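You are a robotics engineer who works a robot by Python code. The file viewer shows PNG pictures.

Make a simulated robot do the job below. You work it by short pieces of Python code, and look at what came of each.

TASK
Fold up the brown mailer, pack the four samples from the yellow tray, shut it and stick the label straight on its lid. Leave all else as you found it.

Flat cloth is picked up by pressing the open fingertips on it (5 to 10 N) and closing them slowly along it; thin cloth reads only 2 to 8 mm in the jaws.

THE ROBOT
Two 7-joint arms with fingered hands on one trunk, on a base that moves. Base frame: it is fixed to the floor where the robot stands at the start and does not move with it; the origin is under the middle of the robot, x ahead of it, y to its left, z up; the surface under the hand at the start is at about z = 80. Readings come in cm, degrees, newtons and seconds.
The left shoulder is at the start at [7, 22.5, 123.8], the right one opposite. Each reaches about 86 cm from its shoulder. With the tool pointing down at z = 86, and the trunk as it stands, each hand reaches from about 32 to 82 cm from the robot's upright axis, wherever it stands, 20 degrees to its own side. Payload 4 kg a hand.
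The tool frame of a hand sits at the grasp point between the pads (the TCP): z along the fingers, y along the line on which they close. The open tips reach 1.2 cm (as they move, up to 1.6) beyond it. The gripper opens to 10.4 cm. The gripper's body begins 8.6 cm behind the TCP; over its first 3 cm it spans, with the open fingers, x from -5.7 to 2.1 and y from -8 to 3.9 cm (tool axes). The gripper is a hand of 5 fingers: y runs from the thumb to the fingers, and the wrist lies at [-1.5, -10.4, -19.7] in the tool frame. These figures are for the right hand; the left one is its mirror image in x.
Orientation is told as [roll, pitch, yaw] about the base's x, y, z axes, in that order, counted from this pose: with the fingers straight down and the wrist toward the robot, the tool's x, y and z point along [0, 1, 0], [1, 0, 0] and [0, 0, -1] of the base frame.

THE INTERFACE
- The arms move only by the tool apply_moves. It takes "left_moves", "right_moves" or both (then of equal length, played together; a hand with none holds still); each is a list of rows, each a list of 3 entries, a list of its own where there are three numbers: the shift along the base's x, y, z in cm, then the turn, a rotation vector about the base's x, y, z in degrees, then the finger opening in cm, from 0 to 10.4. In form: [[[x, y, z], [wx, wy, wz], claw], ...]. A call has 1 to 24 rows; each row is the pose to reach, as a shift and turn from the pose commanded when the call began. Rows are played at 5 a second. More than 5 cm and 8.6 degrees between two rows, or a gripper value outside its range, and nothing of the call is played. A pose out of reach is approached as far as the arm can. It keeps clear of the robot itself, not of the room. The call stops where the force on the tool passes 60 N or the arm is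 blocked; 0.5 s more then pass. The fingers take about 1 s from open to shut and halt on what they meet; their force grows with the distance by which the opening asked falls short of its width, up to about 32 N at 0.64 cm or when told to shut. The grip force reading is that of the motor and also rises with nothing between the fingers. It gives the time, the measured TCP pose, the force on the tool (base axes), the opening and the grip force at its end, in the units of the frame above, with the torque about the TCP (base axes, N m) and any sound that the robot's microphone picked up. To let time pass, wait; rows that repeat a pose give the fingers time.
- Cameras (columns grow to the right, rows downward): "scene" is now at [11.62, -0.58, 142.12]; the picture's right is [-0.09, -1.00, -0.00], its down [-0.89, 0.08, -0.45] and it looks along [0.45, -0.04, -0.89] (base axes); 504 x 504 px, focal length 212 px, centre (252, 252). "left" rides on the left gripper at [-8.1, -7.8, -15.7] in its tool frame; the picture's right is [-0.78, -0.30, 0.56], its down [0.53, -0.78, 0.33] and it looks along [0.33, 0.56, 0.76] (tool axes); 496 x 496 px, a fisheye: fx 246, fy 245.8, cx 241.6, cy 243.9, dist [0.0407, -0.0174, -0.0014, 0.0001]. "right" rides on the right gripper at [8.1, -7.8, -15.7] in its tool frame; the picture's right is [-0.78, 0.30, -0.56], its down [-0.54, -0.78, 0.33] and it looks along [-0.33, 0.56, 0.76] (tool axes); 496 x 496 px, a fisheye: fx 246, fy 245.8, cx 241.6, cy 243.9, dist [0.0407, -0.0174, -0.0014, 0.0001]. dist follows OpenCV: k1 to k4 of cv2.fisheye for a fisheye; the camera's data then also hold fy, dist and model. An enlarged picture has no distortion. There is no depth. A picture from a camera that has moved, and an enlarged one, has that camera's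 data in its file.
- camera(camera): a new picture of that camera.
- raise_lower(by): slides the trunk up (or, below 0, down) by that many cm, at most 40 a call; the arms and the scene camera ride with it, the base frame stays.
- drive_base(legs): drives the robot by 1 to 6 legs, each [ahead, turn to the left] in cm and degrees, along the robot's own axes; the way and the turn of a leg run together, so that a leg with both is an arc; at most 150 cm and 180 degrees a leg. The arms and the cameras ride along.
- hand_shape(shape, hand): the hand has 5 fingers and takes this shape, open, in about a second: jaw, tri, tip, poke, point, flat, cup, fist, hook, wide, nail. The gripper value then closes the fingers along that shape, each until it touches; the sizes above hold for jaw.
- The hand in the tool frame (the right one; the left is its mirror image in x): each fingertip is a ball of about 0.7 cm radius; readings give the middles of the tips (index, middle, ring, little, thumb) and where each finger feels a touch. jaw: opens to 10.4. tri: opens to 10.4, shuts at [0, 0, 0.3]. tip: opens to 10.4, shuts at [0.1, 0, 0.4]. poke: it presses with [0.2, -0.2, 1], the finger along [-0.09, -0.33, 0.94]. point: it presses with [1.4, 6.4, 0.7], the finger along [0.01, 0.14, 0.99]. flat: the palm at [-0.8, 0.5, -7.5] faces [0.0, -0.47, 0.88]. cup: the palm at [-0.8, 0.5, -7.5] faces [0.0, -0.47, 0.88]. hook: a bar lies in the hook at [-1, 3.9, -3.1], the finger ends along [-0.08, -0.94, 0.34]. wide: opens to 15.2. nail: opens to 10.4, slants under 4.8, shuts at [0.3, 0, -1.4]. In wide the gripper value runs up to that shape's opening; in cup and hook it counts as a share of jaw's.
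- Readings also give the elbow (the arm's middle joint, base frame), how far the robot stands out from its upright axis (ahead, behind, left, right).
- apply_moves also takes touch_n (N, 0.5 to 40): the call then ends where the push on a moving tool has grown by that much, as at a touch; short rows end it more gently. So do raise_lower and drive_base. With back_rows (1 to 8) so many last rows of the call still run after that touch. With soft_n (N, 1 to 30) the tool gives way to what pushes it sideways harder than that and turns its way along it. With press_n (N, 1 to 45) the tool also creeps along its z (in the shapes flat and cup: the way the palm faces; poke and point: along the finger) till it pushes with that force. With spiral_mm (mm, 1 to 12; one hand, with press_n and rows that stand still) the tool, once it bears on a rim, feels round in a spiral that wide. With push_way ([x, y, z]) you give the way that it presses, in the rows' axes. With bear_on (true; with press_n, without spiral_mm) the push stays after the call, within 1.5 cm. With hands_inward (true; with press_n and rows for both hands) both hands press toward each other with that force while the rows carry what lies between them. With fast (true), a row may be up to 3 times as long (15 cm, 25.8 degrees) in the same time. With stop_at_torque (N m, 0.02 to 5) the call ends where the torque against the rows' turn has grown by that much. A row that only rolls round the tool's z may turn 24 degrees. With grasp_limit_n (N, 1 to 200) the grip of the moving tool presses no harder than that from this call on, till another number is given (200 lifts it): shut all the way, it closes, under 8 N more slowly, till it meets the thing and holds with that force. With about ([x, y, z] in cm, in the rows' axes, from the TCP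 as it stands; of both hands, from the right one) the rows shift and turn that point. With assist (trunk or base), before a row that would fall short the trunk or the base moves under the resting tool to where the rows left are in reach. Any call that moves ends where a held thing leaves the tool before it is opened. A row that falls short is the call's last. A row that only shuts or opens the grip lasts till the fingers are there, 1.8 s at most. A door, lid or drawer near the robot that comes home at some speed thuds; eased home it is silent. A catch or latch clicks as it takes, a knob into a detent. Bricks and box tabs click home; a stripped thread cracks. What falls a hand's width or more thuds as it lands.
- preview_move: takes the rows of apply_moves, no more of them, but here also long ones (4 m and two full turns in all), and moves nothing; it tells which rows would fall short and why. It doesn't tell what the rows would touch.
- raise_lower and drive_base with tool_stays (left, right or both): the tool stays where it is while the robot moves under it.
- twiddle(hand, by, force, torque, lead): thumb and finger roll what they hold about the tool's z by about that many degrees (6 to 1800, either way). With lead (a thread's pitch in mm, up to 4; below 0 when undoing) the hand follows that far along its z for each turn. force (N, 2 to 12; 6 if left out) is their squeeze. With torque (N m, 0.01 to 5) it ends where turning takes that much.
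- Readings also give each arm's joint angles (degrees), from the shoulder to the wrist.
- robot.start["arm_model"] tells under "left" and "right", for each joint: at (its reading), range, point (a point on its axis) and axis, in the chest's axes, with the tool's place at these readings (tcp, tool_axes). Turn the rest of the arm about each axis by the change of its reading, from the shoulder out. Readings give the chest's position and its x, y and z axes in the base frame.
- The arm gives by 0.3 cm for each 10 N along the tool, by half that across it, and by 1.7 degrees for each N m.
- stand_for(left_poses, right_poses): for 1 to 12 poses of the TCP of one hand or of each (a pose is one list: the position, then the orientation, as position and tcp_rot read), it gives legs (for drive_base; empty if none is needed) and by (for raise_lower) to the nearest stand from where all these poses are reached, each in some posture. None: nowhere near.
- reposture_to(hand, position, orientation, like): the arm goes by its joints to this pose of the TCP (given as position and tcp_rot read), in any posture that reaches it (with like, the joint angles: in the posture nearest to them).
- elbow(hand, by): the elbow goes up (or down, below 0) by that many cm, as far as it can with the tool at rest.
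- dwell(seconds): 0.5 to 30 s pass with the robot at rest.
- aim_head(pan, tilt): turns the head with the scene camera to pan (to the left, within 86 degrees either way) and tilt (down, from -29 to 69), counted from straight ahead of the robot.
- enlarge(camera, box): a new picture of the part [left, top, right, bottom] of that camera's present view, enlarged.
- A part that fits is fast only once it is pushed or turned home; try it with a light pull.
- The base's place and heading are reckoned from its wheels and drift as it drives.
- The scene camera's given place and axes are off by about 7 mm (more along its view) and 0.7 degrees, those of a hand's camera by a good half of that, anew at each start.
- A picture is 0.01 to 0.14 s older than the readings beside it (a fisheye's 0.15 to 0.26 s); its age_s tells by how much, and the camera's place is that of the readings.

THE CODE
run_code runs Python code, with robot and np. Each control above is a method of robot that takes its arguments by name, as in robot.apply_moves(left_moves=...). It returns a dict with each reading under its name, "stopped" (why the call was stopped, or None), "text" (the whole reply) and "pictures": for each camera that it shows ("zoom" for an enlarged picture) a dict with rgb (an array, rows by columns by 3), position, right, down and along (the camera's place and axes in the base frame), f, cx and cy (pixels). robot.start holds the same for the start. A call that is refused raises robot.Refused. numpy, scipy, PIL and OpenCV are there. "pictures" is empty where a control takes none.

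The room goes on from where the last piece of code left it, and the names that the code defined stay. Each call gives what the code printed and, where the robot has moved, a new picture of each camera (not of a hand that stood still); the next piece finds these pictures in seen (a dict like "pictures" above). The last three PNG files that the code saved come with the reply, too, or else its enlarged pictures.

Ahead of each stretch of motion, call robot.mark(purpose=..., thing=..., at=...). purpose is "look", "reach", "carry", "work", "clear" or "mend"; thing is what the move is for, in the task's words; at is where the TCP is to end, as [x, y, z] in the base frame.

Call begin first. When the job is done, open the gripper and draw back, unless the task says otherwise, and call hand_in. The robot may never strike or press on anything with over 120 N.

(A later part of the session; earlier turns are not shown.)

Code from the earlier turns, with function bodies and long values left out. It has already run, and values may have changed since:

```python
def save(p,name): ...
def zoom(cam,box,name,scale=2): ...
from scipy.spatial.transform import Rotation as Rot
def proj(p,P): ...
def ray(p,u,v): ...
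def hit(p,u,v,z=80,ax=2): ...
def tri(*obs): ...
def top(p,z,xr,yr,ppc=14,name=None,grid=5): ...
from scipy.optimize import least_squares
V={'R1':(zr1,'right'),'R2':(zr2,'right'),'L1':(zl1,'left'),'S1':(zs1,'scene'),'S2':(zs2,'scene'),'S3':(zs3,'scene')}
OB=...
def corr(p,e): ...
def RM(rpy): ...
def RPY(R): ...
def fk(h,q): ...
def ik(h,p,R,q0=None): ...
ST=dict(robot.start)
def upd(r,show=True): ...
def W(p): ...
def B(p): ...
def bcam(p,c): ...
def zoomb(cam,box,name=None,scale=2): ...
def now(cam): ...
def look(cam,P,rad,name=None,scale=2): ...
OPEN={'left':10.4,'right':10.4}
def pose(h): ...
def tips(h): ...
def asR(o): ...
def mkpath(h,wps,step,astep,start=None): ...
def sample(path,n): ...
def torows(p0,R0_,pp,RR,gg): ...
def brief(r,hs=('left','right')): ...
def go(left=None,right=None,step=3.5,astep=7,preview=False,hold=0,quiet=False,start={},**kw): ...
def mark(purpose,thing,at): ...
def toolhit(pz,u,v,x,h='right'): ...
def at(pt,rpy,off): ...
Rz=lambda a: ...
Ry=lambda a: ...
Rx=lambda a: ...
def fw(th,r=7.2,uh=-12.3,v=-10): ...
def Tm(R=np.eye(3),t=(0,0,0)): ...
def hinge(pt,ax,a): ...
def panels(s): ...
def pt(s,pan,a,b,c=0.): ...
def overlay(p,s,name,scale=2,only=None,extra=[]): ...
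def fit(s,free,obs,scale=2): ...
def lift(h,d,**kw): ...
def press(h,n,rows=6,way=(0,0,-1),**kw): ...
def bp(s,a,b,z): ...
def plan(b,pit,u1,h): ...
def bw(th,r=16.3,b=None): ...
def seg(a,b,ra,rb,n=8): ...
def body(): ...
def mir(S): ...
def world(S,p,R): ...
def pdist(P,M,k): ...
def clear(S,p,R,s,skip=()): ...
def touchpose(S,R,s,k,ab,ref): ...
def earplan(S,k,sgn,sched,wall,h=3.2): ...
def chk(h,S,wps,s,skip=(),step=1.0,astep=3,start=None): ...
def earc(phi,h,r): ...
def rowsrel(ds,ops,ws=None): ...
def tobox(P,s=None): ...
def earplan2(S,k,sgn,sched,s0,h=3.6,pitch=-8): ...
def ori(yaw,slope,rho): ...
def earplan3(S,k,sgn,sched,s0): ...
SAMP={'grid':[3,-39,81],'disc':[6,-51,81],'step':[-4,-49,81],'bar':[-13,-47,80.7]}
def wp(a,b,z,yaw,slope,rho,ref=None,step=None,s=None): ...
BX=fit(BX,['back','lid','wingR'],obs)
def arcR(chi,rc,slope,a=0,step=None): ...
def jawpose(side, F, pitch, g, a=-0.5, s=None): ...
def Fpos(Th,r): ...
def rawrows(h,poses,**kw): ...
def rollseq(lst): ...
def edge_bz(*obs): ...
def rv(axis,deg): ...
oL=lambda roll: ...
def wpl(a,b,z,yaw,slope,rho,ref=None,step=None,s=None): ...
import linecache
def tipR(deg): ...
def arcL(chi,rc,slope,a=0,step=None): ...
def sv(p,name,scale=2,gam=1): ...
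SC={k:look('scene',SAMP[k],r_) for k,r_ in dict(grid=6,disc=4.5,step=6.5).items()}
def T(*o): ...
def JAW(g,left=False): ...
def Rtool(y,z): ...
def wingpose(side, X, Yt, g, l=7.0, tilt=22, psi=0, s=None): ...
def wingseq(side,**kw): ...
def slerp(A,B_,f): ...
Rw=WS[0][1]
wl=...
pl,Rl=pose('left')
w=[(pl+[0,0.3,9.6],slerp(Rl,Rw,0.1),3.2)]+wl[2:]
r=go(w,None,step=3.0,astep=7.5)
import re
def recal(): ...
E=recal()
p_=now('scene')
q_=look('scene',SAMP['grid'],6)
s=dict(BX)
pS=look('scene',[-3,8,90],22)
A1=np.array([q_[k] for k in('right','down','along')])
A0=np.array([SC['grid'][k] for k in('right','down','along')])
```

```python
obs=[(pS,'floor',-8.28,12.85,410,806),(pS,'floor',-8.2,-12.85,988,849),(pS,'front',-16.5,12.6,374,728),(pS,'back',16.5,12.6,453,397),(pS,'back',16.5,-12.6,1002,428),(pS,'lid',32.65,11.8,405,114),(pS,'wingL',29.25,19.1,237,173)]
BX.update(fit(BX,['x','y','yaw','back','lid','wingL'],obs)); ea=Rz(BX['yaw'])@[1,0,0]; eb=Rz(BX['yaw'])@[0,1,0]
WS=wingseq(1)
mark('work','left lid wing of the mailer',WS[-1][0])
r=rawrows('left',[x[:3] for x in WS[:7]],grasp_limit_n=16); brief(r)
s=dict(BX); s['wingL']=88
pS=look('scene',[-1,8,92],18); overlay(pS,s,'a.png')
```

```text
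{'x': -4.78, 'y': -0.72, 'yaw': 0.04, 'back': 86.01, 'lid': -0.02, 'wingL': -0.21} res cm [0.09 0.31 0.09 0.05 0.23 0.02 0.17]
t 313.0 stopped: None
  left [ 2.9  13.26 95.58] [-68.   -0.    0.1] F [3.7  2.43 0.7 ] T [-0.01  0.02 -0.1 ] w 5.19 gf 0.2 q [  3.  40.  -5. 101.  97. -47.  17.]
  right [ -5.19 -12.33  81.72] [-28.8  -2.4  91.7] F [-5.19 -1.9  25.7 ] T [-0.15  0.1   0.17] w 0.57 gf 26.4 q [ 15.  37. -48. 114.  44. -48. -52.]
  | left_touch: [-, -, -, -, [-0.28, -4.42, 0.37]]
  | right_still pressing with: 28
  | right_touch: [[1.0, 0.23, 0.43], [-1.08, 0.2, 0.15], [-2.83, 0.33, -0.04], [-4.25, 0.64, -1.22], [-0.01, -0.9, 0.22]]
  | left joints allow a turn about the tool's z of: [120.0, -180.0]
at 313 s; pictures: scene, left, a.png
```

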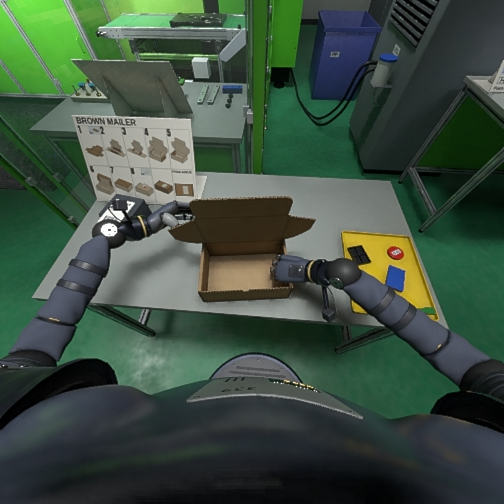

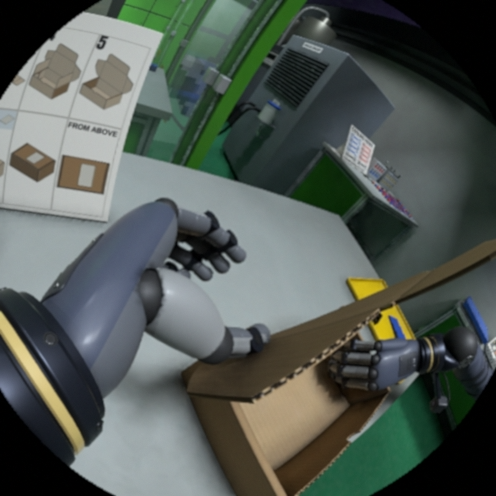

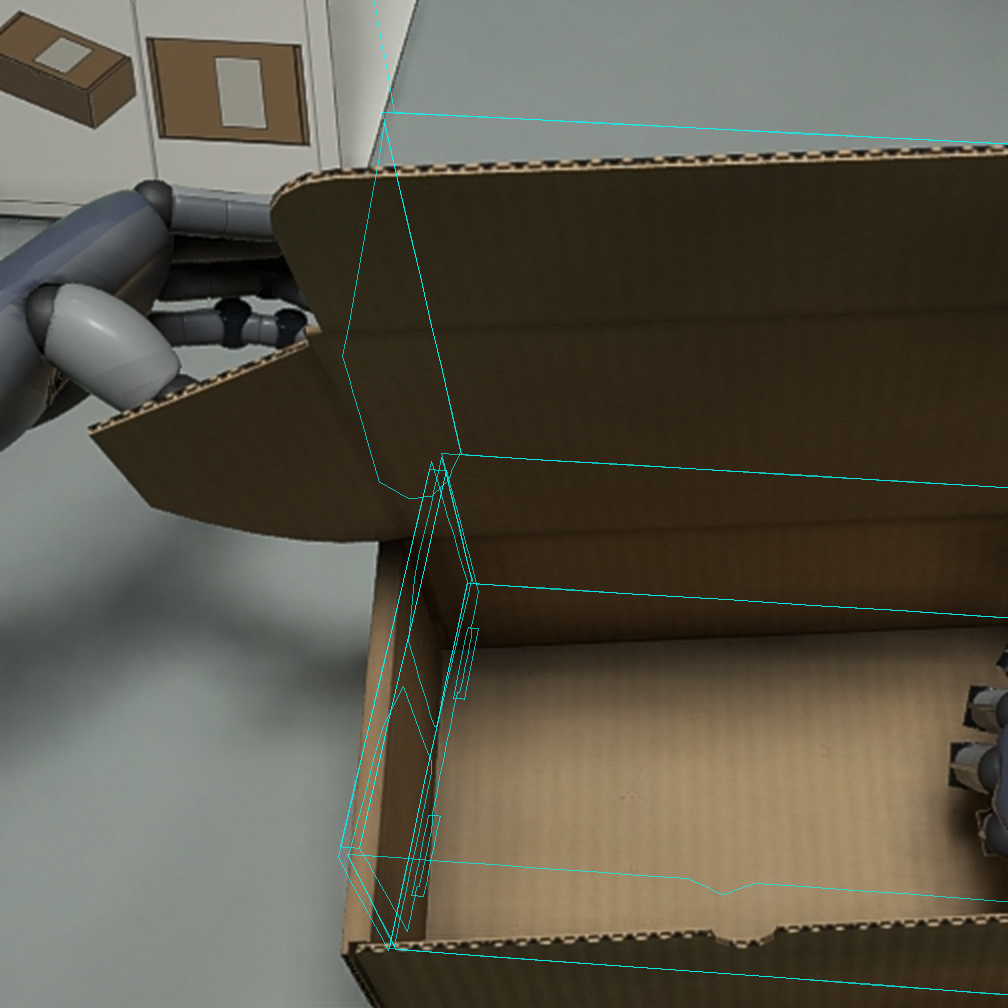

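```python
pS=look('scene',[-4,0,90],27,'a.png')
pL=look('left',bp(BX,0,10,92),12,'b.png')
print([t.round(2) for t in tips('left')])
```

```text
[array([ 6.09, 12.67, 96.  ]), array([ 6.15, 13.36, 94.43]), array([ 6.17, 14.34, 93.04]), array([ 6.47, 15.97, 92.08]), array([-0.75, 12.95, 95.46])]
at 313 s; pictures: a.png, b.png
```

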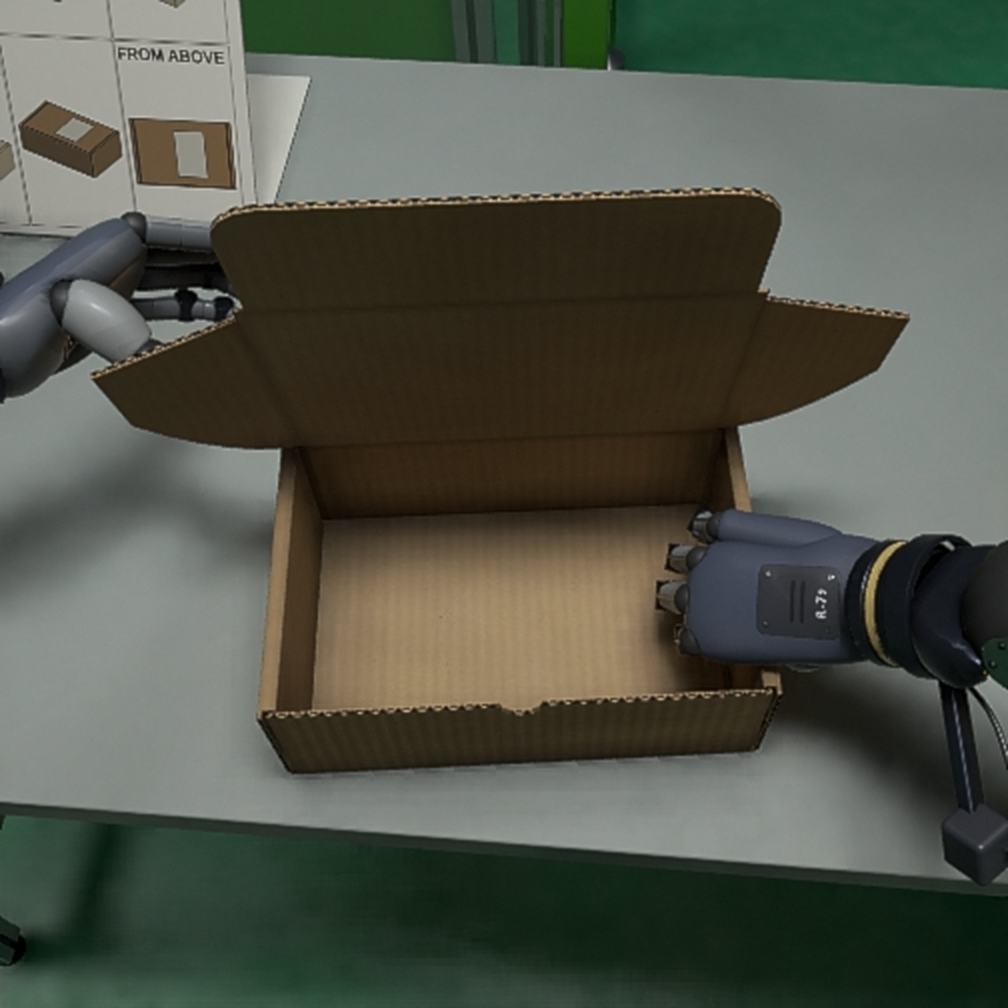

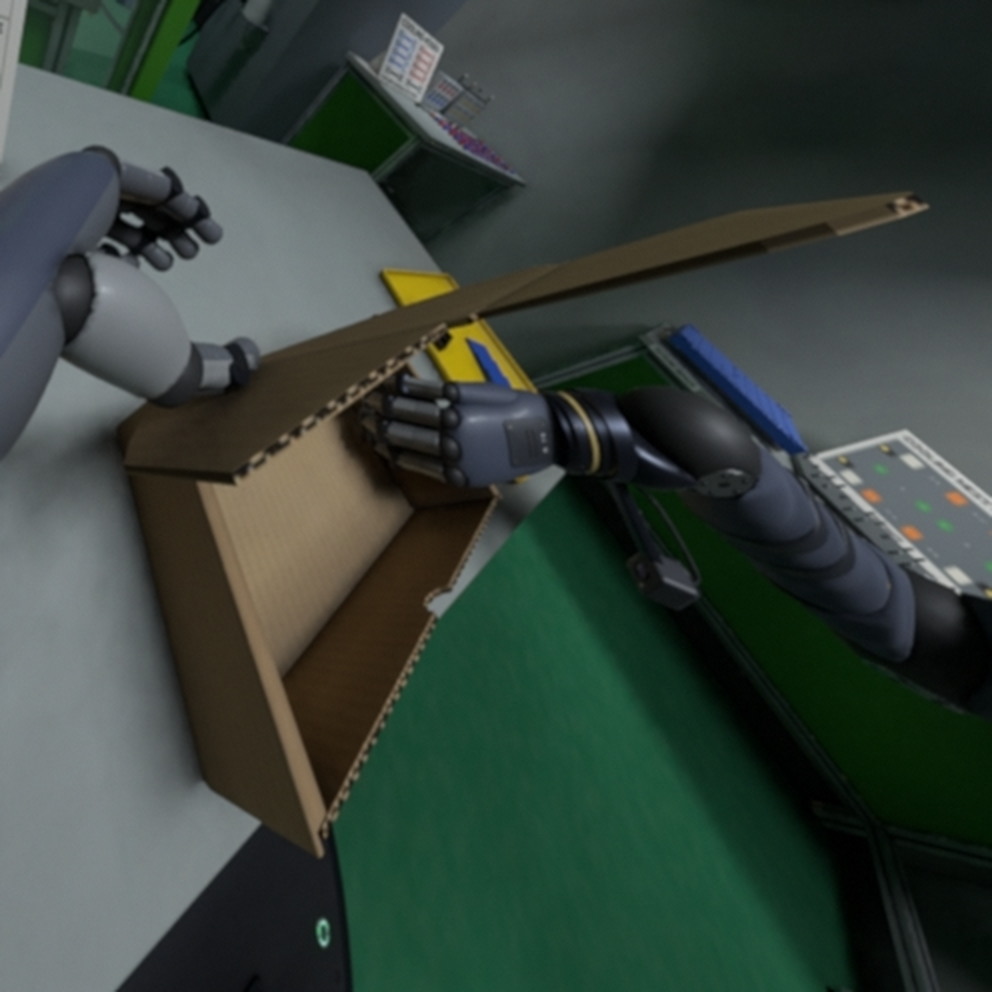

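```python
obs=[(pS,'floor',-8.28,12.85,290,771),(pS,'floor',-8.2,-12.85,757,749),(pS,'front',-16.5,12.6,263,714),(pS,'front',-16.5,-12.6,775,689),(pS,'floor',8.07,12.06,322,519),(pS,'lid',32.65,11.8,235,310),(pS,'lid',32.65,-11.8,770,291),(pS,'wingL',29.25,19.1,92,376),(pS,'wingL',23.4,19.1,132,426),(pS,'wingR',29.25,-19.1,909,315),(pS,'wingR',23.4,-19.1,877,369),(pS,'lid',16.5,11.8,299,447),(pS,'lid',16.5,-11.8,722,428),
(pL,'wingL',29.25,19.1,237,478),(pL,'wingL',23.4,19.1,126,469),(pL,'sideL',-8.28,21.25,320,855),(pL,'sideL',-8.28,12.85,204,783)]
s=dict(BX); s.update(yaw=6,x=-6.5,lid=18,wingL=15,back=90)
s=fit(s,['x','y','yaw','front','back','lid','wingL','wingR'],obs); overlay(pS,s,'a.png')
M=panels(s); th=tips('left')[4]; print('thumb in wing',np.linalg.inv(M['wingL'])@np.r_[th,1]); SB=s
```

```text
{'x': -7.17, 'y': -0.58, 'yaw': 7.15, 'front': 95.94, 'back': 87.21, 'lid': 15.44, 'wingL': 11.66, 'wingR': -2.05} res cm [0.85 0.83 0.1  0.28 0.73 0.25 0.24 0.23 0.24 0.16 0.19 0.27 0.37 0.19 0.13 0.13 0.26]
thumb in wing [23.52 12.41 -1.16  1.  ]
at 313 s; pictures: a.png
```

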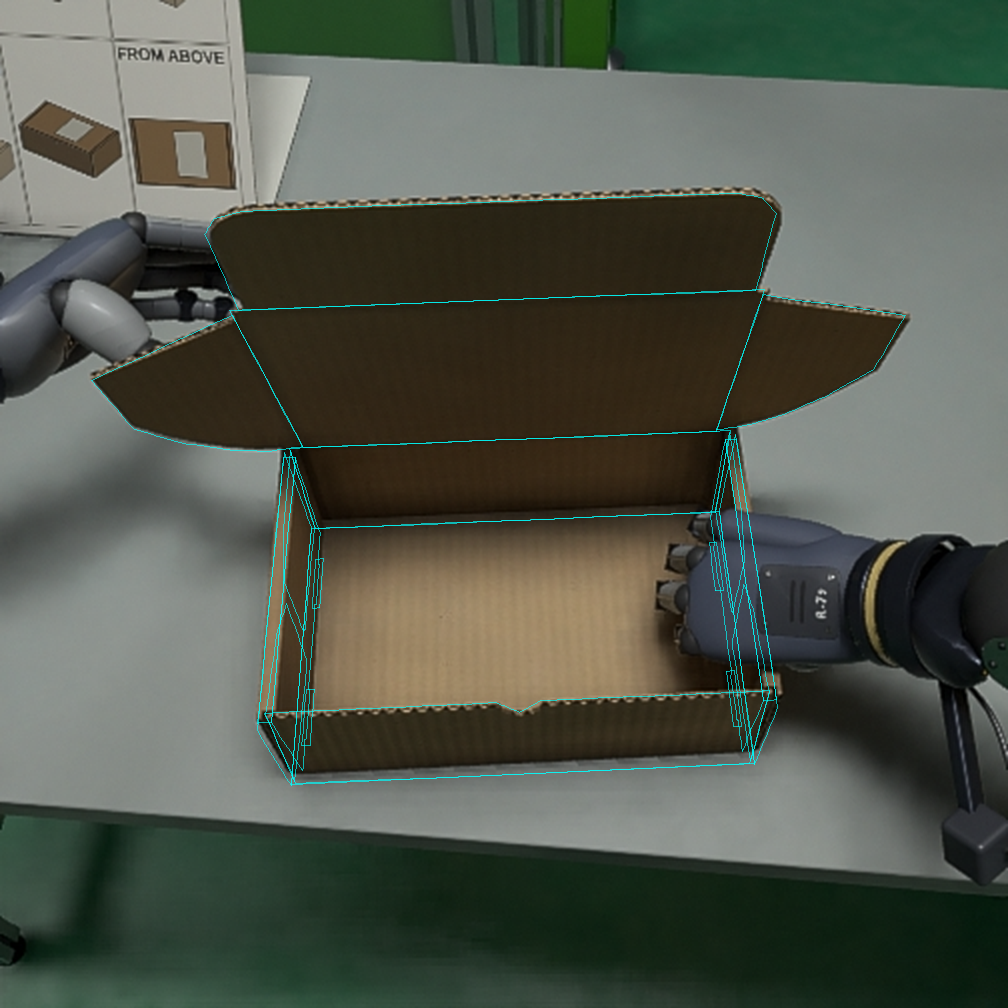

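```python
s=dict(SB); s.update(front=90,pitch=-3,z=0.4)
s=fit(s,['x','y','z','roll','pitch','yaw','back','lid','wingL','wingR'],obs); overlay(pS,s,'a.png'); overlay(pL,s,'b.png')
M=panels(s); print('thumb in wing',np.linalg.inv(M['wingL'])@np.r_[th,1]); SB=s
for a_,b_ in [(8.2,12.85),(8.2,-12.85),(-8.2,12.85),(-8.2,-12.85)]: print(pt(s,'floor',a_,b_))
```

```text
{'x': -6.93, 'y': -0.48, 'z': 0.52, 'roll': 0.07, 'pitch': 0.87, 'yaw': 7.03, 'back': 90.88, 'lid': 13.23, 'wingL': 10.54, 'wingR': -2.12} res cm [0.37 0.41 0.24 0.35 0.26 0.41 0.17 0.27 0.1  0.04 0.09 0.14 0.32 0.1  0.17 0.81 0.61]
thumb in wing [23.07 12.38 -1.24  1.  ]
[-0.37 13.28 80.51]
[  2.78 -12.23  80.48]
[-16.64  11.27  80.76]
[-13.49 -14.24  80.73]
at 313 s; pictures: a.png, b.png
```

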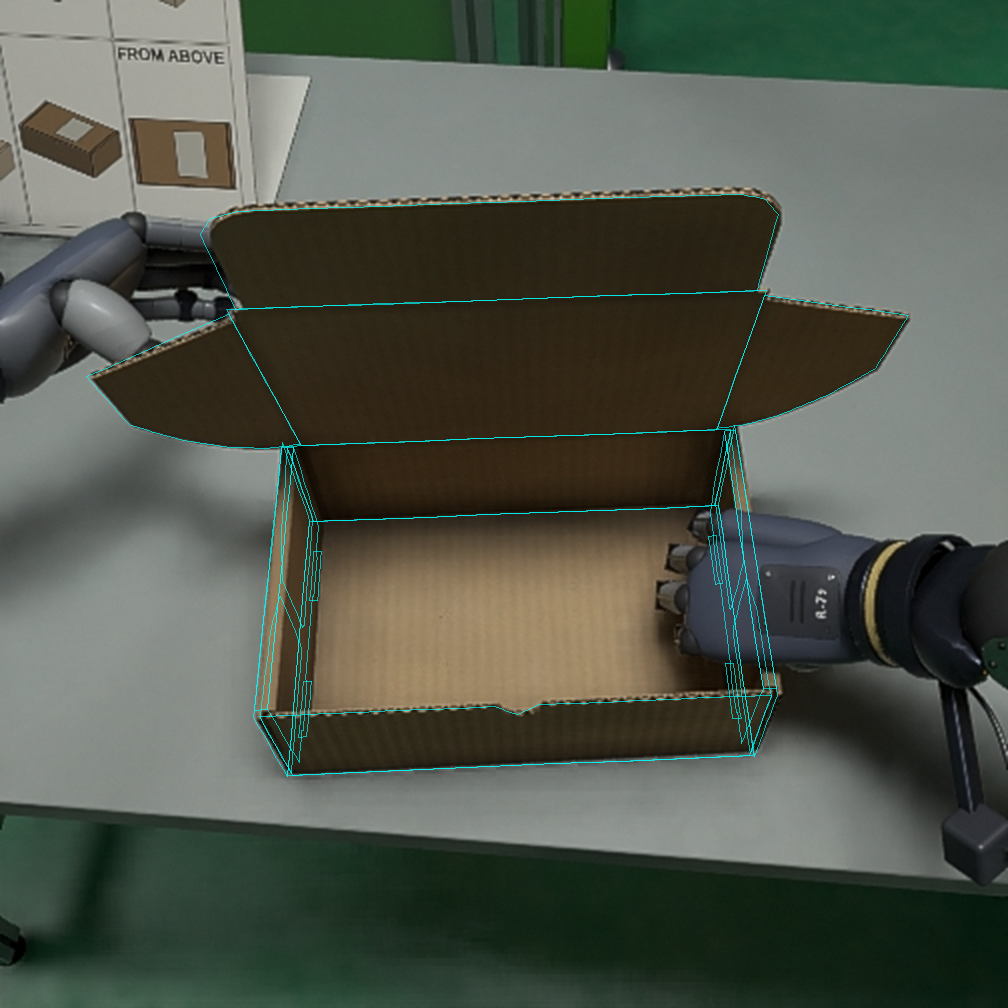

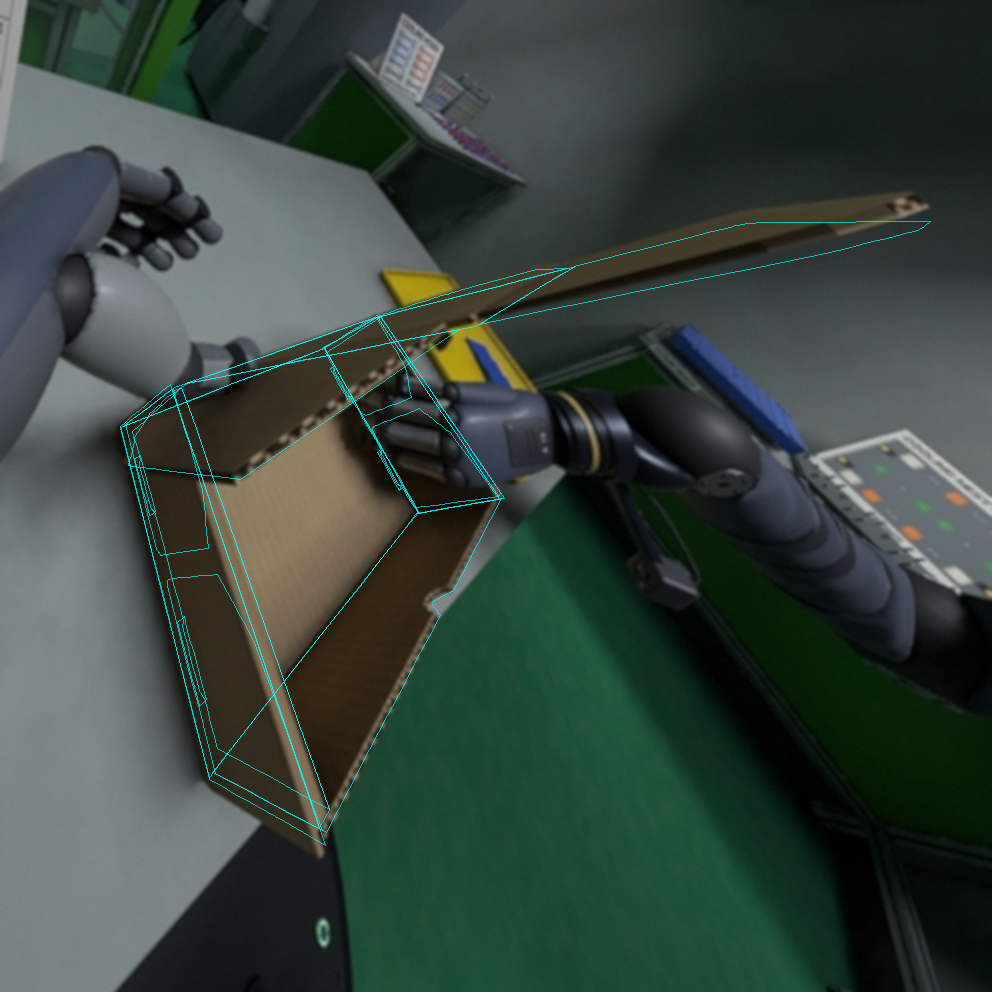

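```python
BX.update(x=-6.3,y=-0.55,yaw=5.5,front=90,back=88,lid=2,wingL=0,wingR=-1); ea=Rz(BX['yaw'])@[1,0,0]; eb=Rz(BX['yaw'])@[0,1,0]
def tuckpose(tau,g,b=9.0,t0=5.3,tilt=30,rot=None,s=None):
    s=dict(s or BX); s['tuck']=tau; P=pt(s,'tuck',32.65+t0,b)
    s['tuck']=tau if rot is None else rot; M=panels(s)['tuck']; that=M[:3,0]; nout=-M[:3,2]
    R=Rtool(nout,-eb*np.cos(np.radians(tilt))-that*np.sin(np.radians(tilt)))
    return (at(P,R,[0,0,0.35]),R,g)
pl,Rl=pose('left')
pre=tuckpose(0,5,b=15.5,t0=7.5)
w=[(pl+3.0*ea+0.5*eb,Rl,5,2.0),(pl+6.0*ea+2.0*eb+[0,0,3],Rl,5),(pl+6.0*ea+3.5*eb+[0,0,12],pre[1],5),pre]
chk('left',JAW(5,True),w[2:],BX,start=(w[1][0],w[1][1]))
r_=go(w+[tuckpose(0,5)]+[tuckpose(t,0.3) for t in range(0,101,10)],None,preview=True)
for t in (0,30,60,80,100):
    s=dict(BX); s['tuck']=t; p_,R_,_=tuckpose(t,0.3); print(t,tobox(p_).round(1),clear(JAW(0.3,True),p_,R_,s,skip=('tuck',)))
```

```text
[('wingL', (3.3, [8.7, 16.0, 99.2])), ('tuck', (3.6, [4.2, 16.7, 111.2])), ('lid', (4.7, [8.7, 16.0, 99.2])), ('sideL', (10.8, [8.7, 16.0, 99.2]))]
27 rows; every row is in reach
left fingertips at the last pose, as now bent (base frame): [[40.0, 3.7, 106.7], [41.5, 4.4, 106.9], [43.0, 5.3, 107.1], [43.8, 6.9, 107.5], [41.6, 3.8, 100.0]]
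0 [  8.5   9.3 110. ] {'lid': 1.9, 'wingL': 2.3, 'sideL': 17.7, 'spL': 17.7}
30 [  5.8   9.3 109.3] {'lid': 1.9, 'wingL': 2.4, 'spL': 17.9, 'sideL': 17.9}
60 [  3.7   9.3 107.3] {'lid': 1.9, 'wingL': 2.3, 'spL': 15.0, 'sideL': 15.0}
80 [  3.1   9.3 105.5] {'lid': 1.9, 'wingL': 2.2, 'sideL': 11.2, 'spL': 11.2}
100 [  3.1   9.3 103.6] {'lid': 1.9, 'wingL': 2.1, 'sideL': 6.2, 'spL': 6.4}
at 313 s; pictures: scene
```

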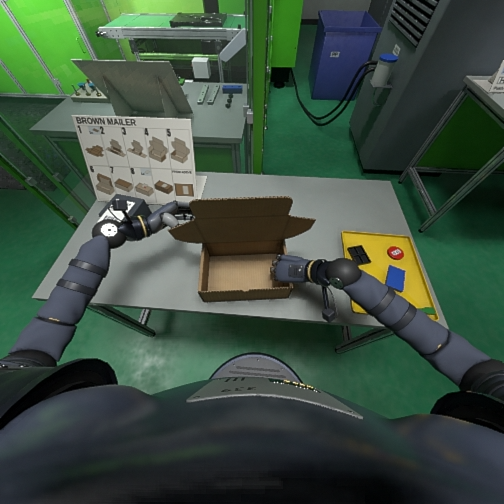

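```python
w=[(pl+2.5*ea+0.5*eb,Rl,5,2.0),(pl+4.0*ea+2.0*eb+[0,0,3],Rl,5),(pl+3.5*ea+3.0*eb+[0,0,11.5],pre[1],7.5),pre[:2]+(10.4,)]
mark('mend','left lid wing of the mailer',w[1][0])
mark('reach','tuck flap of the mailer',tuckpose(0,5)[0])
r=go(w,None,step=3.0,quiet=True)
upd(robot.hand_shape(shape='tri',hand='left'),False); OPEN['left']=10.4; brief(r); print(ST['left_fingertips'])
pS=look('scene',[-4,0,92],27); overlay(pS,BX,'a.png')
pL=look('left',pt(BX,'lid',32,10),12); overlay(pL,BX,'b.png')
```

```text
t 315.8 stopped: None
  left [  0.68  15.79 112.18] [-60.    0.1   5.3] F [-0.76  0.52  0.4 ] T [ 0.01 -0.01  0.03] w 9.72 gf 0.0 q [  9.  60.   3. 122.  87. -51.  54.]
  right [ -5.32 -12.5   81.52] [-28.4  -2.   91.5] F [-3.06 -1.33 26.4 ] T [-0.31  0.35  0.12] w 0.59 gf 25.5 q [ 15.  36. -48. 114.  44. -49. -51.]
  | right_still pressing with: 28
  | right_touch: [[0.47, 0.25, 0.35], [-1.08, 0.32, 0.25], [-2.87, 0.34, -0.02], [-4.34, 0.47, -1.22], [-0.22, -0.86, 0.17]]
  | left joints allow a turn about the tool's z of: [200.0, -140.0]
[[-0.76, 5.73, 0.42], [0.98, 5.95, 0.41], [2.61, -0.66, -5.06], [3.71, -0.82, -5.55], [0.02, -6.0, 0.1]]
at 317 s; pictures: scene, left, a.png, b.png
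```

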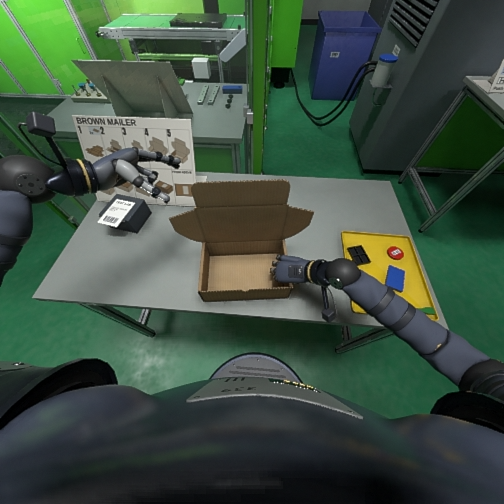

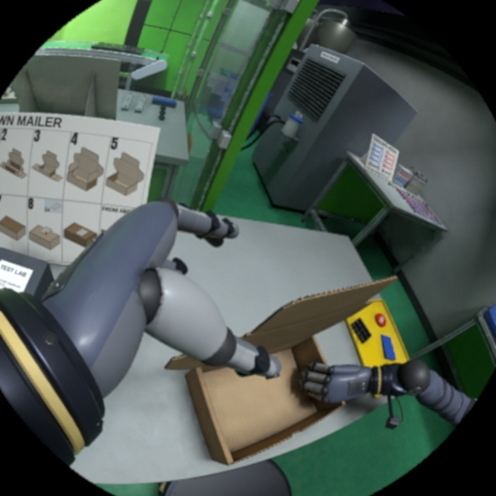

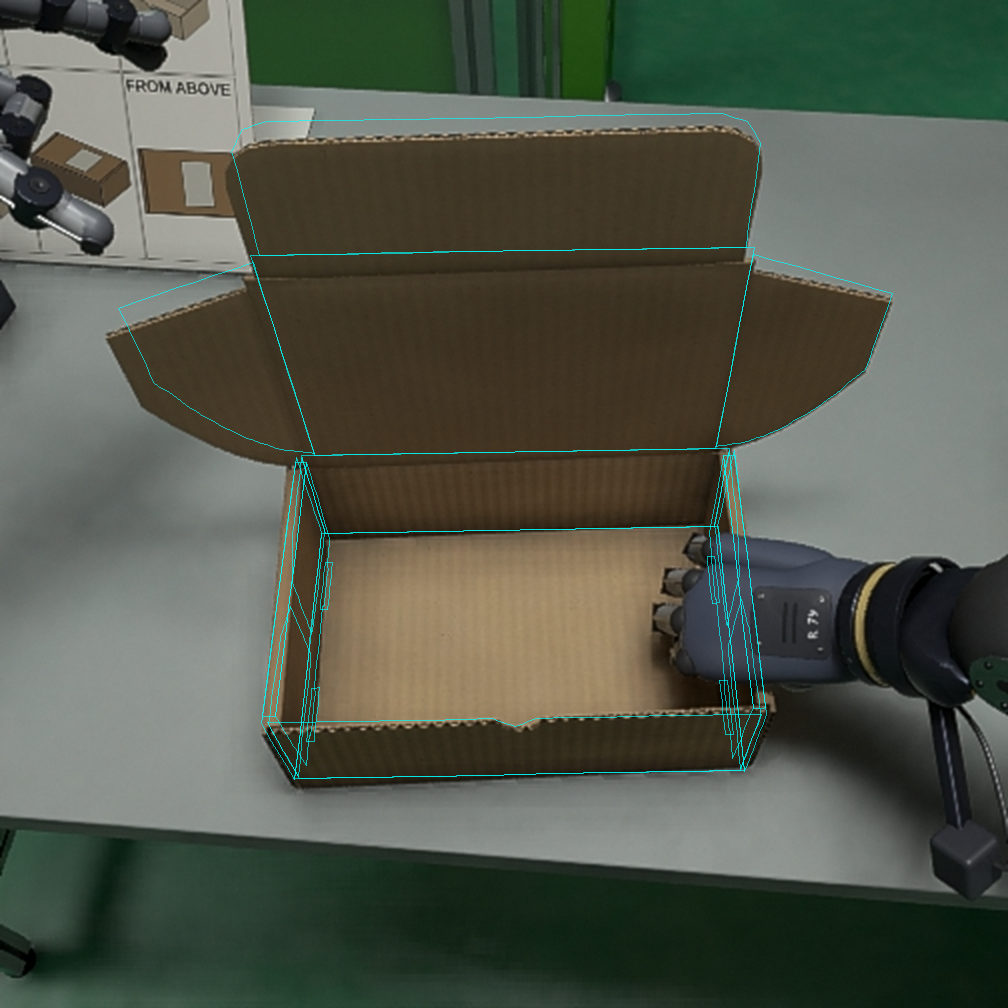

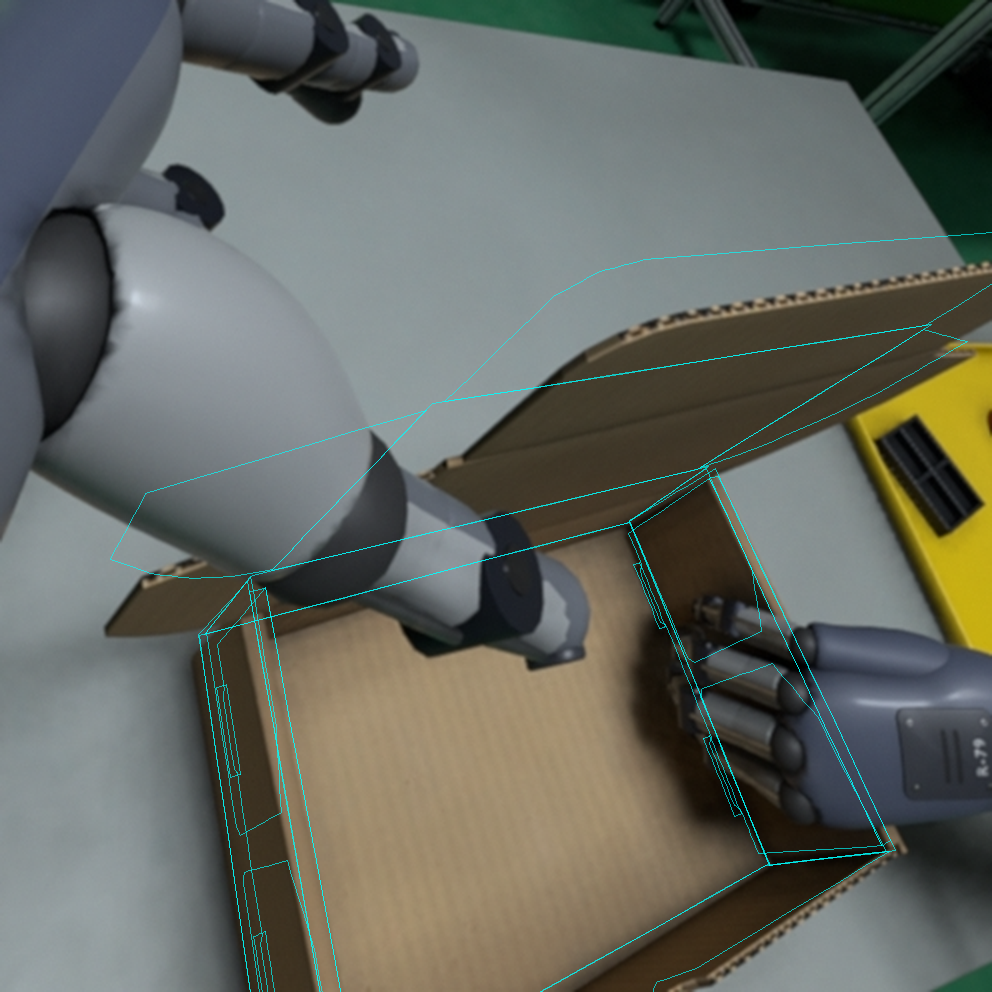

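```python
obs=[(pS,'floor',-8.28,12.85,296,786),(pS,'floor',-8.2,-12.85,749,768),(pS,'front',-16.5,12.6,268,728),(pS,'front',-16.5,-12.6,769,706),(pS,'lid',32.65,11.8,243,278),(pS,'lid',32.65,-11.8,756,260),(pS,'wingL',29.25,19.1,106,337),(pS,'wingL',23.4,19.1,142,406),(pS,'wingR',29.25,-19.1,892,298),(pS,'wingR',23.4,-19.1,866,371),(pS,'tuck',40.2,9.4,262,145),(pS,'tuck',40.2,-9.4,725,127),
(pL,'lid',32.65,11.8,445,462),(pL,'tuck',40.2,9.4,650,325),(pL,'wingL',23.4,19.1,105,633),(pL,'wingL',29.25,19.1,142,580),(pL,'floor',-8.07,-12.06,769,864)]
s=fit(BX,['x','y','z','yaw','front','back','lid','wingL','wingR','tuck'],obs); overlay(pS,s,'a.png'); overlay(pL,s,'b.png')
print(T((pS,243,278),(pL,445,462)),pt(s,'lid',32.65,11.8)); SB=s
```

```text
{'x': -6.59, 'y': -0.6, 'z': 0.35, 'yaw': 6.98, 'front': 91.53, 'back': 93.22, 'lid': -1.82, 'wingL': 2.63, 'wingR': -3.2, 'tuck': -0.66} res cm [0.14 0.02 0.08 0.16 0.11 0.07 0.07 0.22 0.03 0.09 0.29 0.14 0.19 0.75 0.33 0.33 0.32]
(array([ -0.6 ,  12.02, 104.64]), [0.07, 0.07]) [ -0.74  12.   104.88]
at 317 s; pictures: a.png, b.png
```

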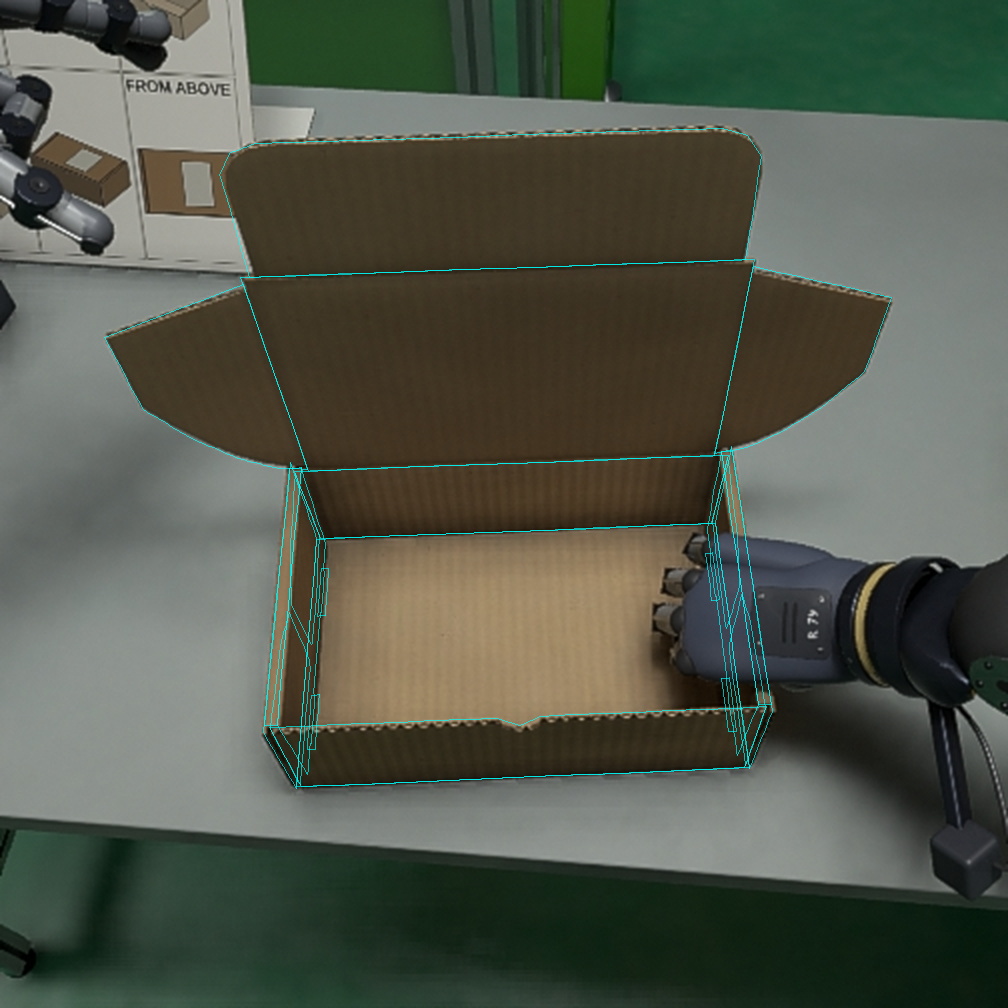

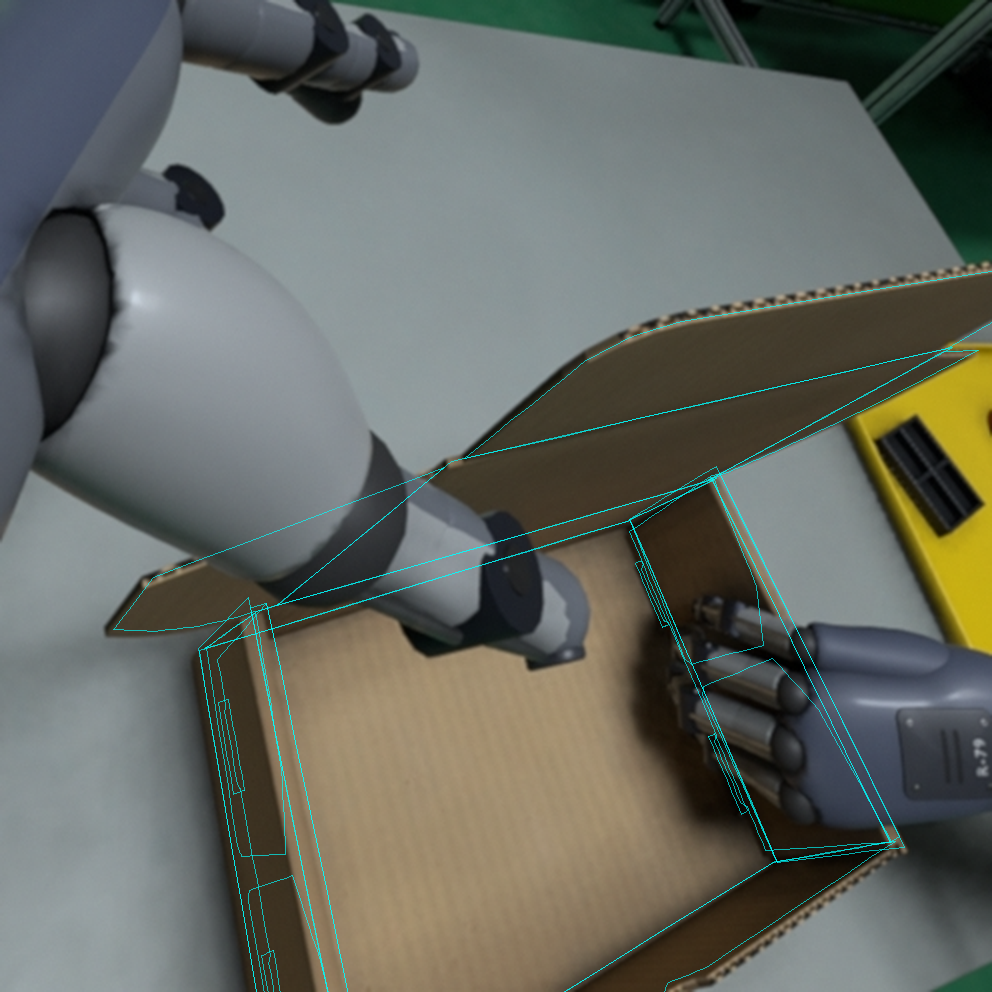

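```python
BX.update(SB); BX.update(z=0.05,tuck=0); ea=Rz(BX['yaw'])@[1,0,0]; eb=Rz(BX['yaw'])@[0,1,0]
r=go([tuckpose(0,5.5,b=12,t0=6.0),tuckpose(0,2.0),tuckpose(0,0)],None,step=2.5,hold=1,grasp_limit_n=28,quiet=True); brief(r,['left'])
mark('work','tuck flap of the mailer',tuckpose(95,0)[0])
r=rawrows('left',[tuckpose(t,0,rot=t+min(t*0.5,4)) for t in (5,12,19,27,35,43,51)],touch_n=30); brief(r)
s=dict(BX); s['tuck']=51
pS=look('scene',[-4,0,95],24); overlay(pS,s,'a.png')
```

```text
t 322.6 stopped: None
  left [ -0.73   9.52 110.27] [-60.2  -1.7   7.3] F [ 1.18 -0.93  0.8 ] T [-0.01 -0.04  0.04] w 0.01 gf 28.1 q [ 10.  54.  -6. 131.  67. -50.  68.]
  | left_touch: [[-0.8, 0.02, 0.44], [0.93, 0.08, 0.28], -, -, [0.0, -0.3, 0.16]]
  | right_still pressing with: 28
  | right_touch: [[0.48, 0.26, 0.39], [-1.03, 0.31, 0.26], [-2.78, 0.47, -0.03], [-4.45, 0.59, -1.09], [-0.17, -0.8, 0.19]]
  | left joints allow a turn about the tool's z of: [220.0, -120.0]
t 325.0 stopped: None
  left [ -4.95   9.15 108.6 ] [-61.2 -56.4   8. ] F [-3.43  3.54 13.6 ] T [-0.07  0.03 -0.02] w 0.01 gf 28.4 q [-16.  57. -12. 130.  46.  17.  31.]
  right [ -5.31 -12.5   81.51] [-28.5  -1.7  91.3] F [-2.94 -0.99 25.8 ] T [-0.44  0.39  0.  ] w 0.58 gf 26.1 q [ 15.  36. -48. 114.  44. -49. -51.]
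  | left_touch: [[-1.1, 0.5, 0.47], [0.91, -0.07, 0.28], -, -, [-0.16, -0.04, 0.18]]
  | right_still pressing with: 28
  | right_touch: [[0.52, 0.29, 0.42], [-1.08, 0.32, 0.33], [-2.73, 0.42, -0.06], [-4.37, 0.67, -1.22], [-0.27, -0.76, 0.13]]
  | left joints allow a turn about the tool's z of: [230.0, -40.0]
at 325 s; pictures: scene, left, a.png
```

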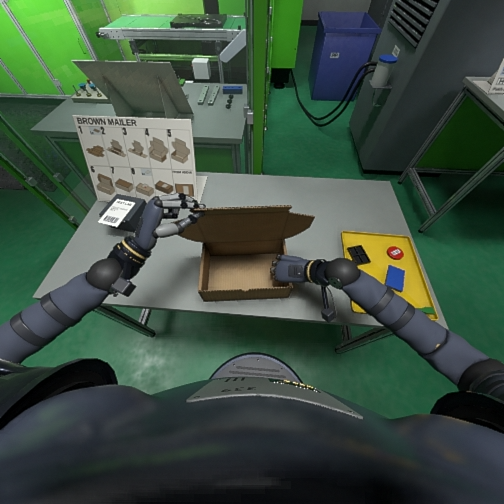

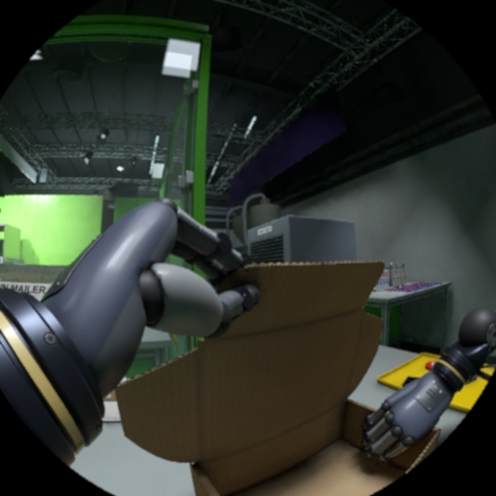

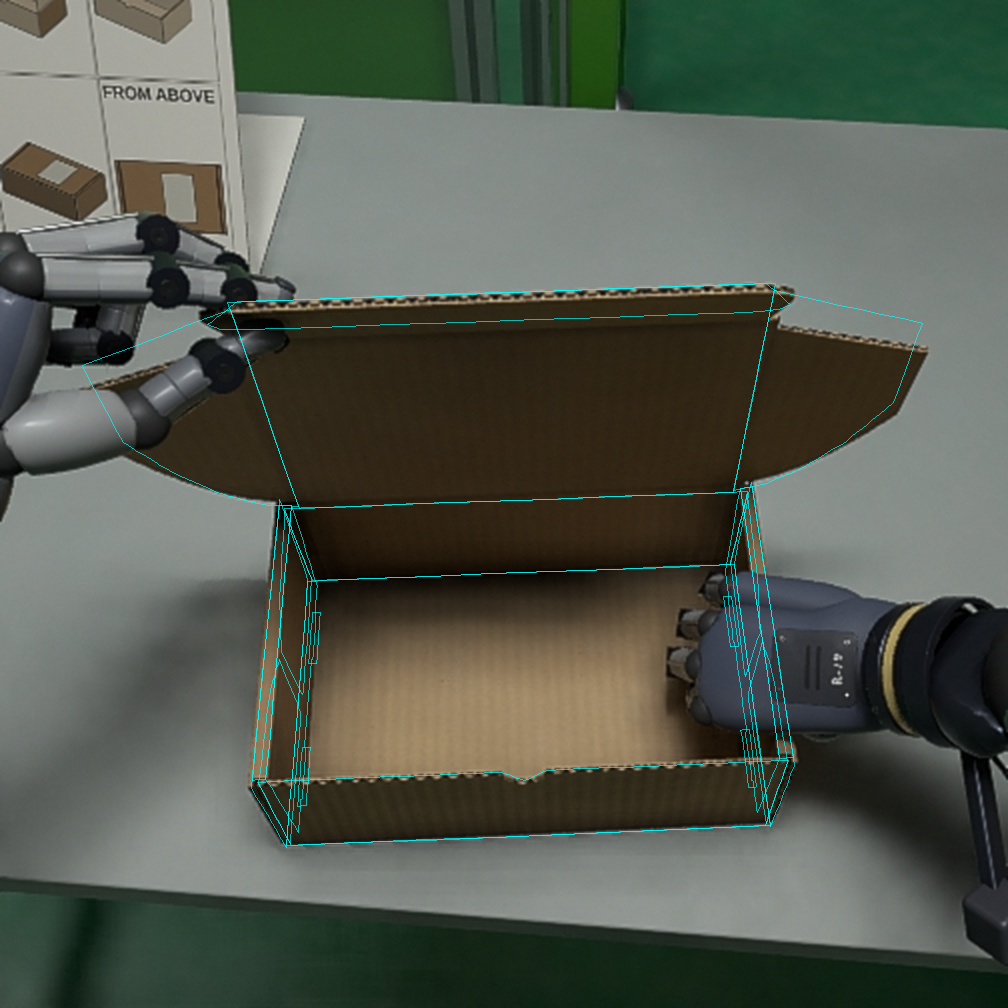

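```python
pL=look('left',pt(BX,'lid',30,0),19,'b.png')
pS2=look('scene',pt(BX,'lid',33,-11),6,'a.png')
```

```text
at 325 s; pictures: b.png, a.png
```

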